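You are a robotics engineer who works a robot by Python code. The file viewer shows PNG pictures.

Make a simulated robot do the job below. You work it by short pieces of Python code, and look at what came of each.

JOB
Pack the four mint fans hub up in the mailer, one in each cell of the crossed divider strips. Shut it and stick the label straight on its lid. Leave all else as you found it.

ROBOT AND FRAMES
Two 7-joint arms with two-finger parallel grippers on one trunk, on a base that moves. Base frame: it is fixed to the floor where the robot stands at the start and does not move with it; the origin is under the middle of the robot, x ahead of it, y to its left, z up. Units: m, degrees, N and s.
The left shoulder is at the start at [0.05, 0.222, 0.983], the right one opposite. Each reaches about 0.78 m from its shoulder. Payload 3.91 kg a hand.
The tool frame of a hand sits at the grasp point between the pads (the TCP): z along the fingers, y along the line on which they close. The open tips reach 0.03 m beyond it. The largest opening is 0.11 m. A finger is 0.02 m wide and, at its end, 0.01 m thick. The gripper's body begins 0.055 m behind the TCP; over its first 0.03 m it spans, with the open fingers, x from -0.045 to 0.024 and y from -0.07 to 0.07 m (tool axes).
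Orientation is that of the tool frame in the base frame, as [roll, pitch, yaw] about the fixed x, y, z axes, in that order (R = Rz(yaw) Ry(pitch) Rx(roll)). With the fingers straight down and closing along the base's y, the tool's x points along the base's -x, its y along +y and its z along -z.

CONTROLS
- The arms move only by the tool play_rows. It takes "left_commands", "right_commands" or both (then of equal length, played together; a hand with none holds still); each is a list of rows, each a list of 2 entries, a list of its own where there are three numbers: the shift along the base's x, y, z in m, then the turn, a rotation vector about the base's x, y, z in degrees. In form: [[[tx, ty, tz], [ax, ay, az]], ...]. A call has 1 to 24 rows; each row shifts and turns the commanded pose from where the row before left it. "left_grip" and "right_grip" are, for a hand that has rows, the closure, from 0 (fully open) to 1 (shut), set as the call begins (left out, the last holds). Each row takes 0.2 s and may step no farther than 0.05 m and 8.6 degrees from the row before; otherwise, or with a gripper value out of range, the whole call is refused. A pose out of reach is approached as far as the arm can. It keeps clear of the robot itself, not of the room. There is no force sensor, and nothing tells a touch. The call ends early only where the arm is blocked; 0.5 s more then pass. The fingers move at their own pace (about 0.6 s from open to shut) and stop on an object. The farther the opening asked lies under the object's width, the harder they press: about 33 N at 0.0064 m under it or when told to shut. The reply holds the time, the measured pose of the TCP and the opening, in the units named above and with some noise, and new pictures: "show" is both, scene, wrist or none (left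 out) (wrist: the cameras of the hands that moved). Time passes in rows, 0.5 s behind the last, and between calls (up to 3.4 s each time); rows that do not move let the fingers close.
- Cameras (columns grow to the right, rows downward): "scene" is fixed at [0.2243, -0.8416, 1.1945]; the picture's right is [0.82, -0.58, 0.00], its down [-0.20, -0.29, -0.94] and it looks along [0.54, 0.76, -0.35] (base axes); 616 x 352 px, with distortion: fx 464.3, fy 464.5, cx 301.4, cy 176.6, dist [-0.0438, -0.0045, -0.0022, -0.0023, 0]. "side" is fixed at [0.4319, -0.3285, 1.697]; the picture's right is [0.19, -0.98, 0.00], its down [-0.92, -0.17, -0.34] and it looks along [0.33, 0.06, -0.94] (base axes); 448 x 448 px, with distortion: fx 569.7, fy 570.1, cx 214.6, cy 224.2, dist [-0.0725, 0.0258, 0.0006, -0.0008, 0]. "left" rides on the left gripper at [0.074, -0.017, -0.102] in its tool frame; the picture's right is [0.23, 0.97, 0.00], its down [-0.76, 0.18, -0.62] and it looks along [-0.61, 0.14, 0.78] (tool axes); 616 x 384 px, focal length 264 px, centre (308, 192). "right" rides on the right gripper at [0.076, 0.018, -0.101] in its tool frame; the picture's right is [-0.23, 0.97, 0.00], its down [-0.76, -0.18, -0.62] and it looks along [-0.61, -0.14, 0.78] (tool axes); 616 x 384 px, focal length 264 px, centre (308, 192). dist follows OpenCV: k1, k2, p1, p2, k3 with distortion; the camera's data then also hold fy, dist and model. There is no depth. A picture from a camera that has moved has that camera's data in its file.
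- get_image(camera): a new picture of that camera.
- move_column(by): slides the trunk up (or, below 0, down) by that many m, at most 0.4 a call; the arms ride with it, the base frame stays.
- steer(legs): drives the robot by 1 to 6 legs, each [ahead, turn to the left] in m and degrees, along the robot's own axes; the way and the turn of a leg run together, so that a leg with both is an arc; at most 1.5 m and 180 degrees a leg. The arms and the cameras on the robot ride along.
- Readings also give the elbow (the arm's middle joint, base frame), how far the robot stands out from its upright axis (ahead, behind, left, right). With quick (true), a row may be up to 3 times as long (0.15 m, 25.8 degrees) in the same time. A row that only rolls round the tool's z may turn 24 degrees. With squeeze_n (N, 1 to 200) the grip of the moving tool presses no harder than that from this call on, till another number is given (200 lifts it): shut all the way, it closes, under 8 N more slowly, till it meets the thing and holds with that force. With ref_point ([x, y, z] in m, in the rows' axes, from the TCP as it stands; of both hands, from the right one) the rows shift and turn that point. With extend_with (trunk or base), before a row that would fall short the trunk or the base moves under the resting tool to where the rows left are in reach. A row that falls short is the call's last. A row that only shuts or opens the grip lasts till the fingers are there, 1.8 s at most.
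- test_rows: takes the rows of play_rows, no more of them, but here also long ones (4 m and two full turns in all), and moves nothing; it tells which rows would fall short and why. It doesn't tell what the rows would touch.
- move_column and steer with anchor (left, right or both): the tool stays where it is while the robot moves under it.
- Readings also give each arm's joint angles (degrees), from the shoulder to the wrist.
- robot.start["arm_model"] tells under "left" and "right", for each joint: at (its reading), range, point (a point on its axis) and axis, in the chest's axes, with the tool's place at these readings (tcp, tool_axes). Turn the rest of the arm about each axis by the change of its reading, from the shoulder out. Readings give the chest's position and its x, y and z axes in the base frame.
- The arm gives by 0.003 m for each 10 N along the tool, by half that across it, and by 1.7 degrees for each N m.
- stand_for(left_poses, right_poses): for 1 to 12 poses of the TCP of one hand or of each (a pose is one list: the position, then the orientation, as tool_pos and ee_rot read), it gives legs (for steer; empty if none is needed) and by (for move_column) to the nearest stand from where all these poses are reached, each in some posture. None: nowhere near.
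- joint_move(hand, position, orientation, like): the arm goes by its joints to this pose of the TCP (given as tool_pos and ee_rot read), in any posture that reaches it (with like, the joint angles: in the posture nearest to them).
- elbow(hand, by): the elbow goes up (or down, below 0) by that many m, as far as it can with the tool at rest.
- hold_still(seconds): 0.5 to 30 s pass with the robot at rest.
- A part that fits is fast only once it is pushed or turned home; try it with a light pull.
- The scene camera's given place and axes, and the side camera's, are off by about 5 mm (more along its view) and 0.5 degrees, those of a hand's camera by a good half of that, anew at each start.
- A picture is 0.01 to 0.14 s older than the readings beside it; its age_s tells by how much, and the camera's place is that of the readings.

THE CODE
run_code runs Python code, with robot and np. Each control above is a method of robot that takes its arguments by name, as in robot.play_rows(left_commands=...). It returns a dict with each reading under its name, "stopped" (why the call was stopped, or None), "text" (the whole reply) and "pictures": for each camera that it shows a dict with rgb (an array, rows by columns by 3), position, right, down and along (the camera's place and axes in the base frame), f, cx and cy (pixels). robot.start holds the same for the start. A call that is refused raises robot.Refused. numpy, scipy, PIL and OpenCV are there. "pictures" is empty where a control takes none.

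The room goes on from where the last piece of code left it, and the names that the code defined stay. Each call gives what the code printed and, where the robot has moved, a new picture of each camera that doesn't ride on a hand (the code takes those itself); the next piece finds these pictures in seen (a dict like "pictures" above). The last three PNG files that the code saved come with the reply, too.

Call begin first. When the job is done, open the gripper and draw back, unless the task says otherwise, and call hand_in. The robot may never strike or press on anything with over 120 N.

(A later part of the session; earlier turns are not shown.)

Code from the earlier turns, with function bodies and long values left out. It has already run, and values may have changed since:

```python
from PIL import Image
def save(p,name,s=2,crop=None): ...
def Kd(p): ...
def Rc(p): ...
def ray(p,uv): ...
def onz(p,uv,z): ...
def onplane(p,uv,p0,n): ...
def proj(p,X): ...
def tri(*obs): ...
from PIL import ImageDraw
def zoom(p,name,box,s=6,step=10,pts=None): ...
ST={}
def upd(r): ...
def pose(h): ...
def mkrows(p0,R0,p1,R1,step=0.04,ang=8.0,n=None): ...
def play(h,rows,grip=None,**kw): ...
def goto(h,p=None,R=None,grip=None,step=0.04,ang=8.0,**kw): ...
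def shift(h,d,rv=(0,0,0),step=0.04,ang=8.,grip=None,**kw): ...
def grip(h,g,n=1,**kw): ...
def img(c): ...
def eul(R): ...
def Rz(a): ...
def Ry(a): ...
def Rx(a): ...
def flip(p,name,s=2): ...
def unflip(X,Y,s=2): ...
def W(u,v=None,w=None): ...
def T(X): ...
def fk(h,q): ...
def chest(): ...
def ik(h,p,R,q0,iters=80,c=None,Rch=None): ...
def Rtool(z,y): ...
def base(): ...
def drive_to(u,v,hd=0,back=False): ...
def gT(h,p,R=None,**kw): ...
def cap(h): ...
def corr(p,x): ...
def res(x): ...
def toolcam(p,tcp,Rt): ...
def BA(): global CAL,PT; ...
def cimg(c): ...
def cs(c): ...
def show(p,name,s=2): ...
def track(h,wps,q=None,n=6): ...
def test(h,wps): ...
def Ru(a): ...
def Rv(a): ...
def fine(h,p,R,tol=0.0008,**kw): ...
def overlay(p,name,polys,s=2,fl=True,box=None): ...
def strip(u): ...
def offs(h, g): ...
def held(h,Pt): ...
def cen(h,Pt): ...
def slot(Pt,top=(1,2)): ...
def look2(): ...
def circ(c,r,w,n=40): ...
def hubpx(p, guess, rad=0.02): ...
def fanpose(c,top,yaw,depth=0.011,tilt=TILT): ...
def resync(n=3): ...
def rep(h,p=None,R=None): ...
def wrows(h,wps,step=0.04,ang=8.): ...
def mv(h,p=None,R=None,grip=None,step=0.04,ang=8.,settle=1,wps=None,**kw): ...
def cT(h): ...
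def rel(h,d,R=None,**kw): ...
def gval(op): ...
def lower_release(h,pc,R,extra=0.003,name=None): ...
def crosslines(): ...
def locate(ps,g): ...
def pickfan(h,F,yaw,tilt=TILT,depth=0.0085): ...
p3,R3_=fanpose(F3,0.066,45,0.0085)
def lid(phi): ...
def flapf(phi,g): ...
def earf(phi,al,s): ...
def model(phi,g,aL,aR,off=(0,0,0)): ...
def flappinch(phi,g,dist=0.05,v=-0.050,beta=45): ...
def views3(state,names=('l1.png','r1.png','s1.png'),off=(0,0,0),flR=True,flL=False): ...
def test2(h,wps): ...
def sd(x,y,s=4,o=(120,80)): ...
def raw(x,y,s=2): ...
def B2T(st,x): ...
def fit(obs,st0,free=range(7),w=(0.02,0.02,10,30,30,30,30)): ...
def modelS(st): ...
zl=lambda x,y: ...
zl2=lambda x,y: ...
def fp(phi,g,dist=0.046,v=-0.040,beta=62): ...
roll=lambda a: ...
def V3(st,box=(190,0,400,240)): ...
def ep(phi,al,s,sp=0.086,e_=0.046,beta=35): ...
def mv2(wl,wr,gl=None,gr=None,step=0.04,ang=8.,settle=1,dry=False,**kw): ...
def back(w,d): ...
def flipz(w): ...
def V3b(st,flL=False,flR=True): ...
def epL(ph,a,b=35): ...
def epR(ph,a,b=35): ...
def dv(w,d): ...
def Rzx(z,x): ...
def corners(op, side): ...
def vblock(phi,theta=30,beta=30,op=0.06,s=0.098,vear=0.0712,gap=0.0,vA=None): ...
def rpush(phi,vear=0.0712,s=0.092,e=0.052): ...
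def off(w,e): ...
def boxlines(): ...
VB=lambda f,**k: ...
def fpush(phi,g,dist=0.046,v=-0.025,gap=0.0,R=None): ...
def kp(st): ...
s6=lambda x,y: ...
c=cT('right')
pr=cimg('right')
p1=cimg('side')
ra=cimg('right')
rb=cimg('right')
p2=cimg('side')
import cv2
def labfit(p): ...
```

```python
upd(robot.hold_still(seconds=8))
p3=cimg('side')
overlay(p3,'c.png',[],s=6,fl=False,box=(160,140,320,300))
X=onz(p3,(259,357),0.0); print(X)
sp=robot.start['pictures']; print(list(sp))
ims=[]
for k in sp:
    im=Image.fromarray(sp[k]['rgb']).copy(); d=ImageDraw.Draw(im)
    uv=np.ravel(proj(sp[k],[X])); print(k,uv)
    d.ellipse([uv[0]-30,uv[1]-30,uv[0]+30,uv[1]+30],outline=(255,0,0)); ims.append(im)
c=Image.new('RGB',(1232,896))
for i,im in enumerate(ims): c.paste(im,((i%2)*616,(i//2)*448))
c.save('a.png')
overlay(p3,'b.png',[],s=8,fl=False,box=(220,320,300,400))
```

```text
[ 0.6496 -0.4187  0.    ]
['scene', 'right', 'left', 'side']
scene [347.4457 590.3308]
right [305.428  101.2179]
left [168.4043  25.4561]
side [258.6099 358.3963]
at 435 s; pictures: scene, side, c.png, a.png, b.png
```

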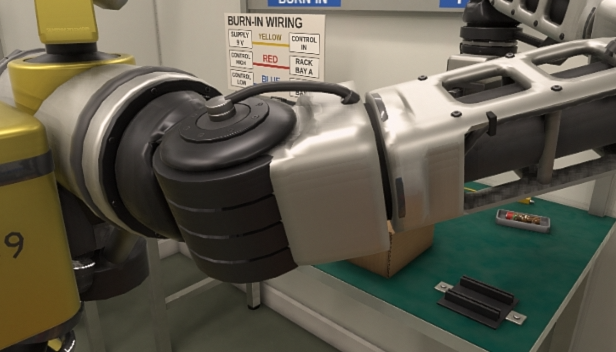

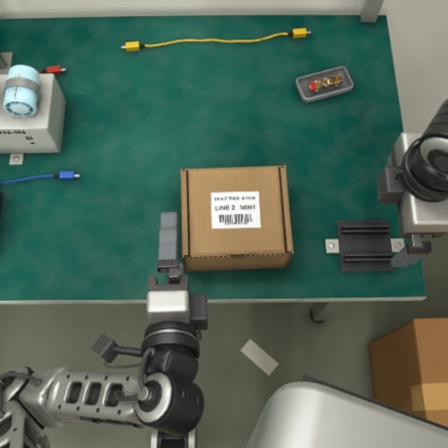

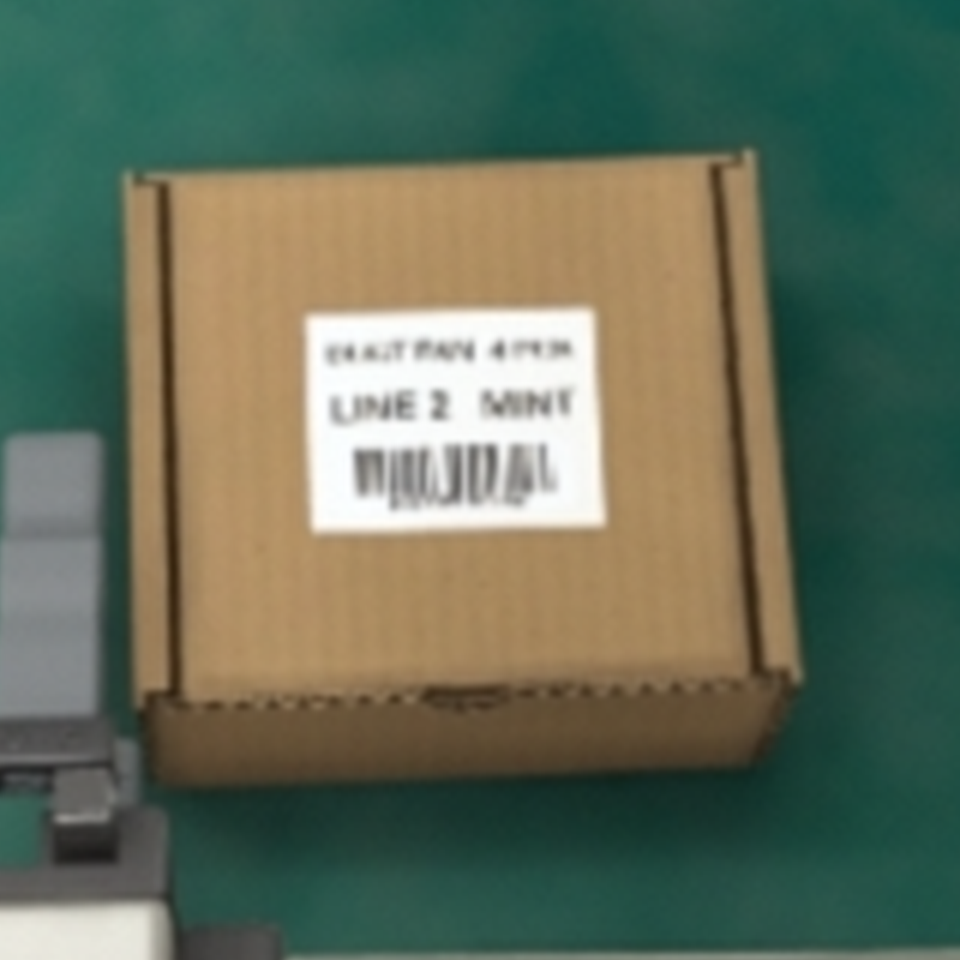

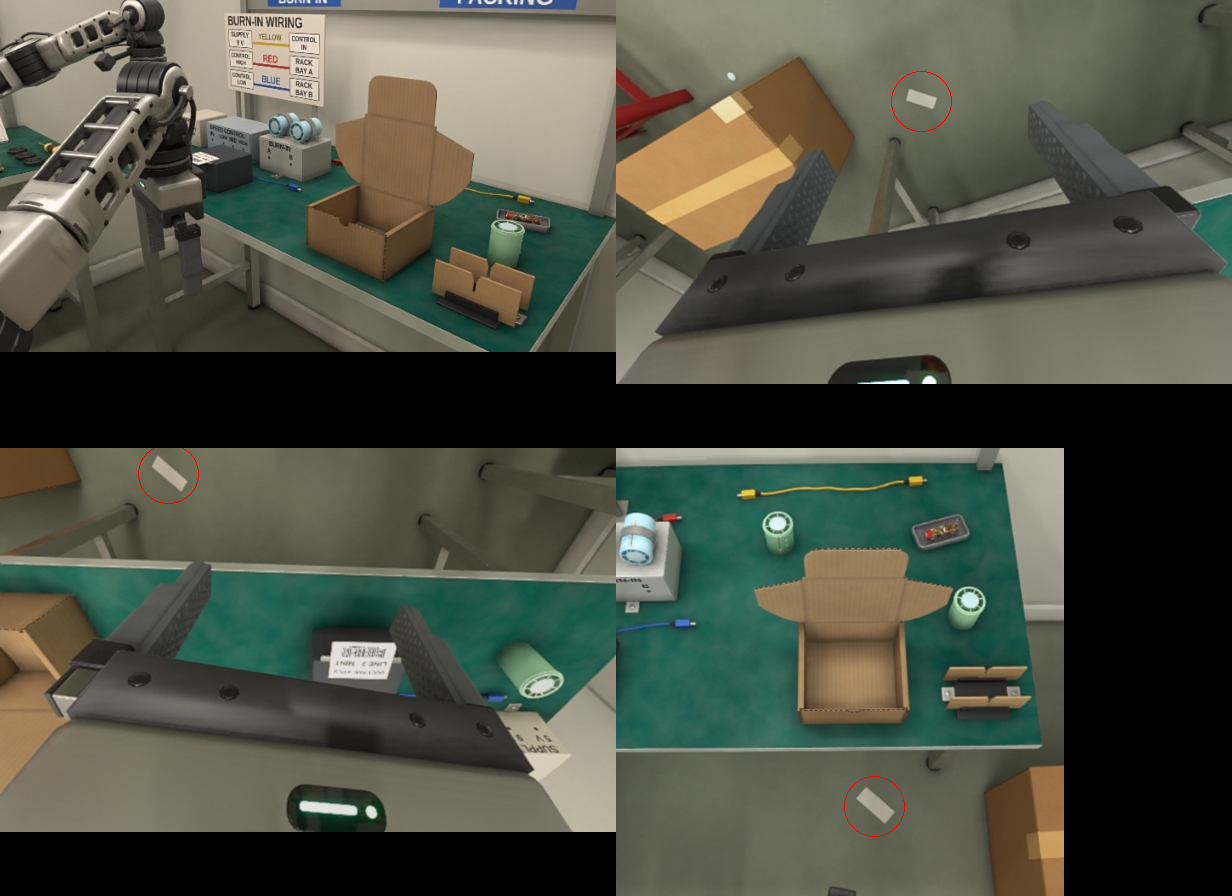

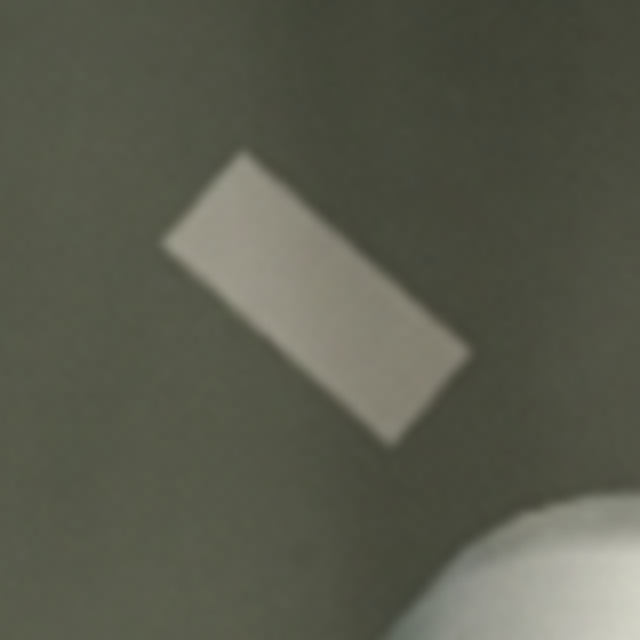

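```python
tgt=[-0.05,0.13,0.30]
print(test2('left',[(tgt,None)]))
```

```text
every row is in reach
None
at 435 s; pictures: scene, side
```

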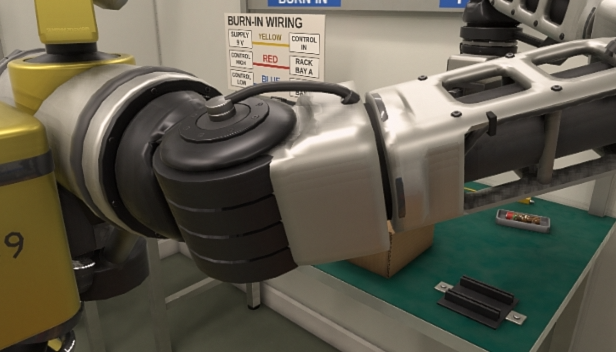

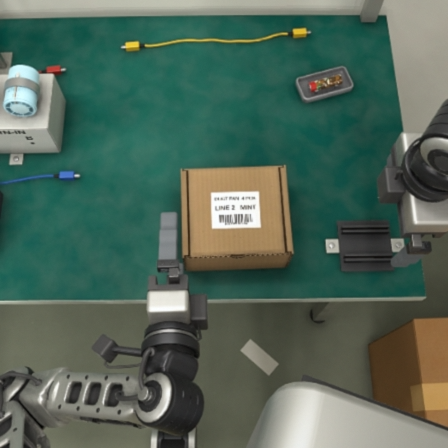

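```python
mv('left',tgt,step=0.03,settle=1)
upd(robot.hold_still(seconds=3))
p3=cimg('side')
overlay(p3,'c.png',[],s=6,fl=False,box=(160,140,320,300))
pr=cimg('right');overlay(pr,'b.png',[],s=2,fl=True)
pl=cimg('left');overlay(pl,'a.png',[],s=2,fl=True)
print(ST['left_opening'],ST['right_opening'])
```

```text
left T [-0.0501  0.1298  0.3006] err mm [-0.1 -0.2  0.6] deg [-0.   0.1 -0. ] open 0.11 q [  48   19  -37  139   -3 -109  -49]
0.11 0.1099
at 439 s; pictures: scene, side, c.png, b.png, a.png
```

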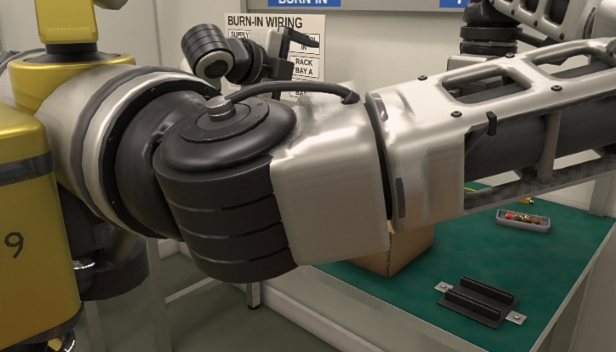

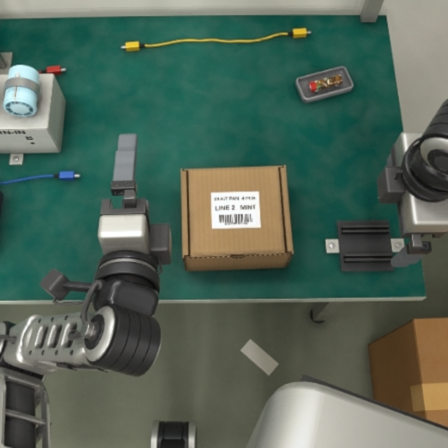

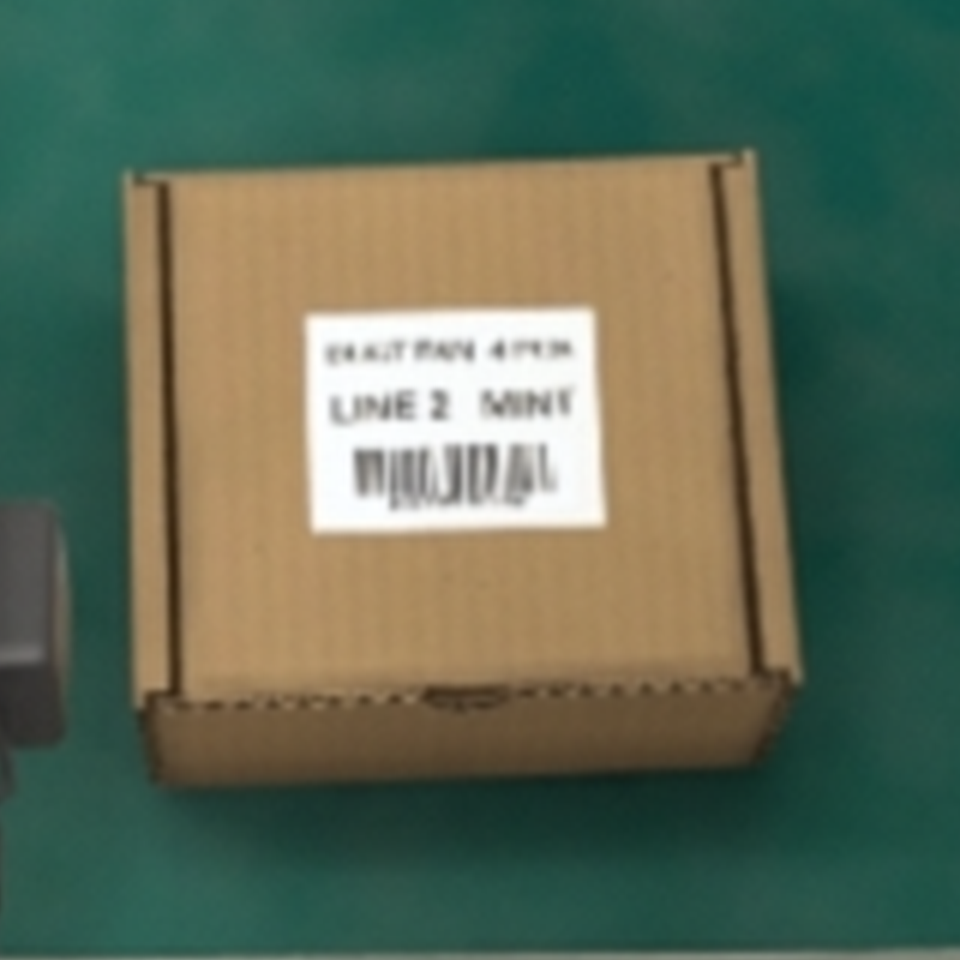

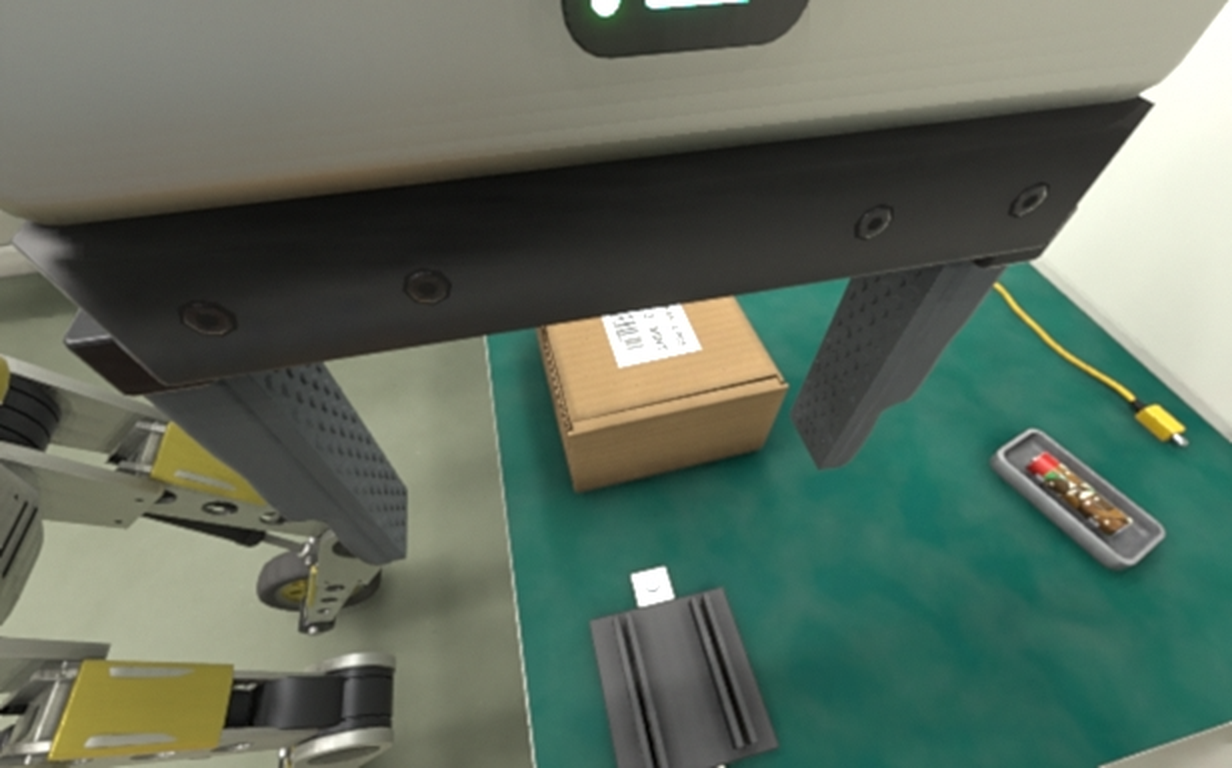

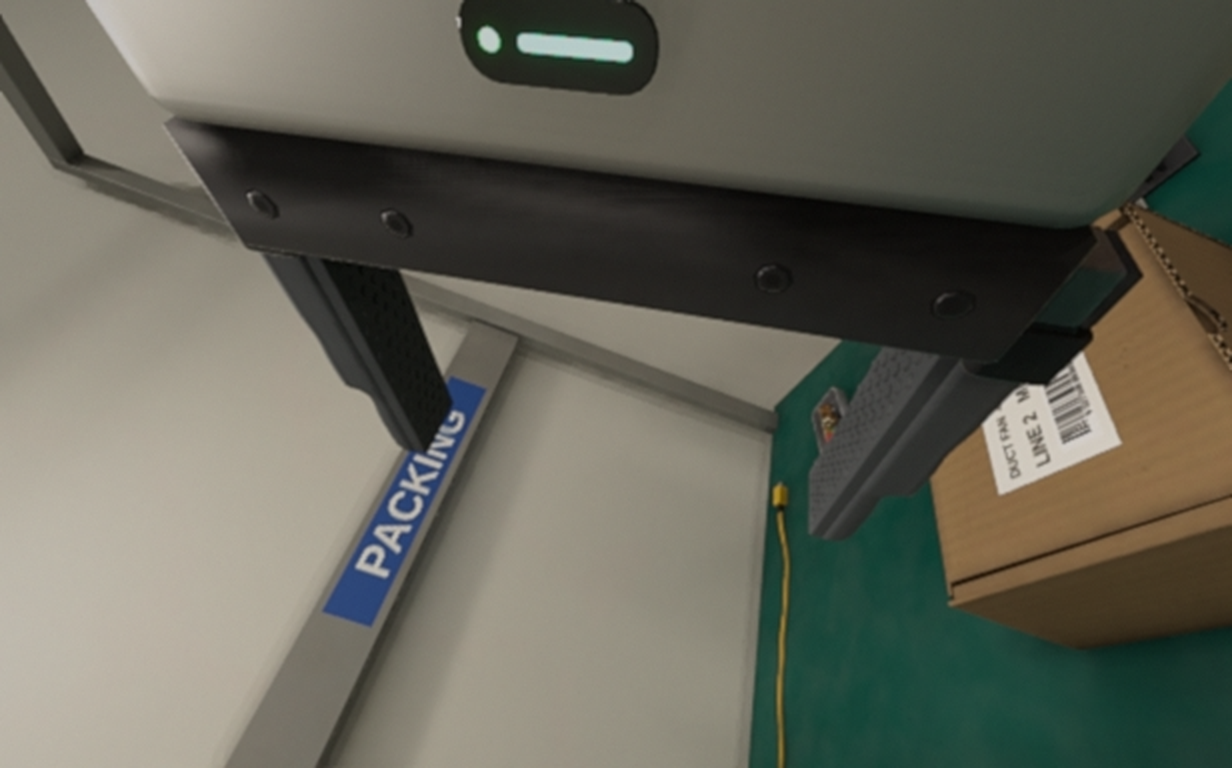

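Request:
hand_in()

```text
Handed in.
```

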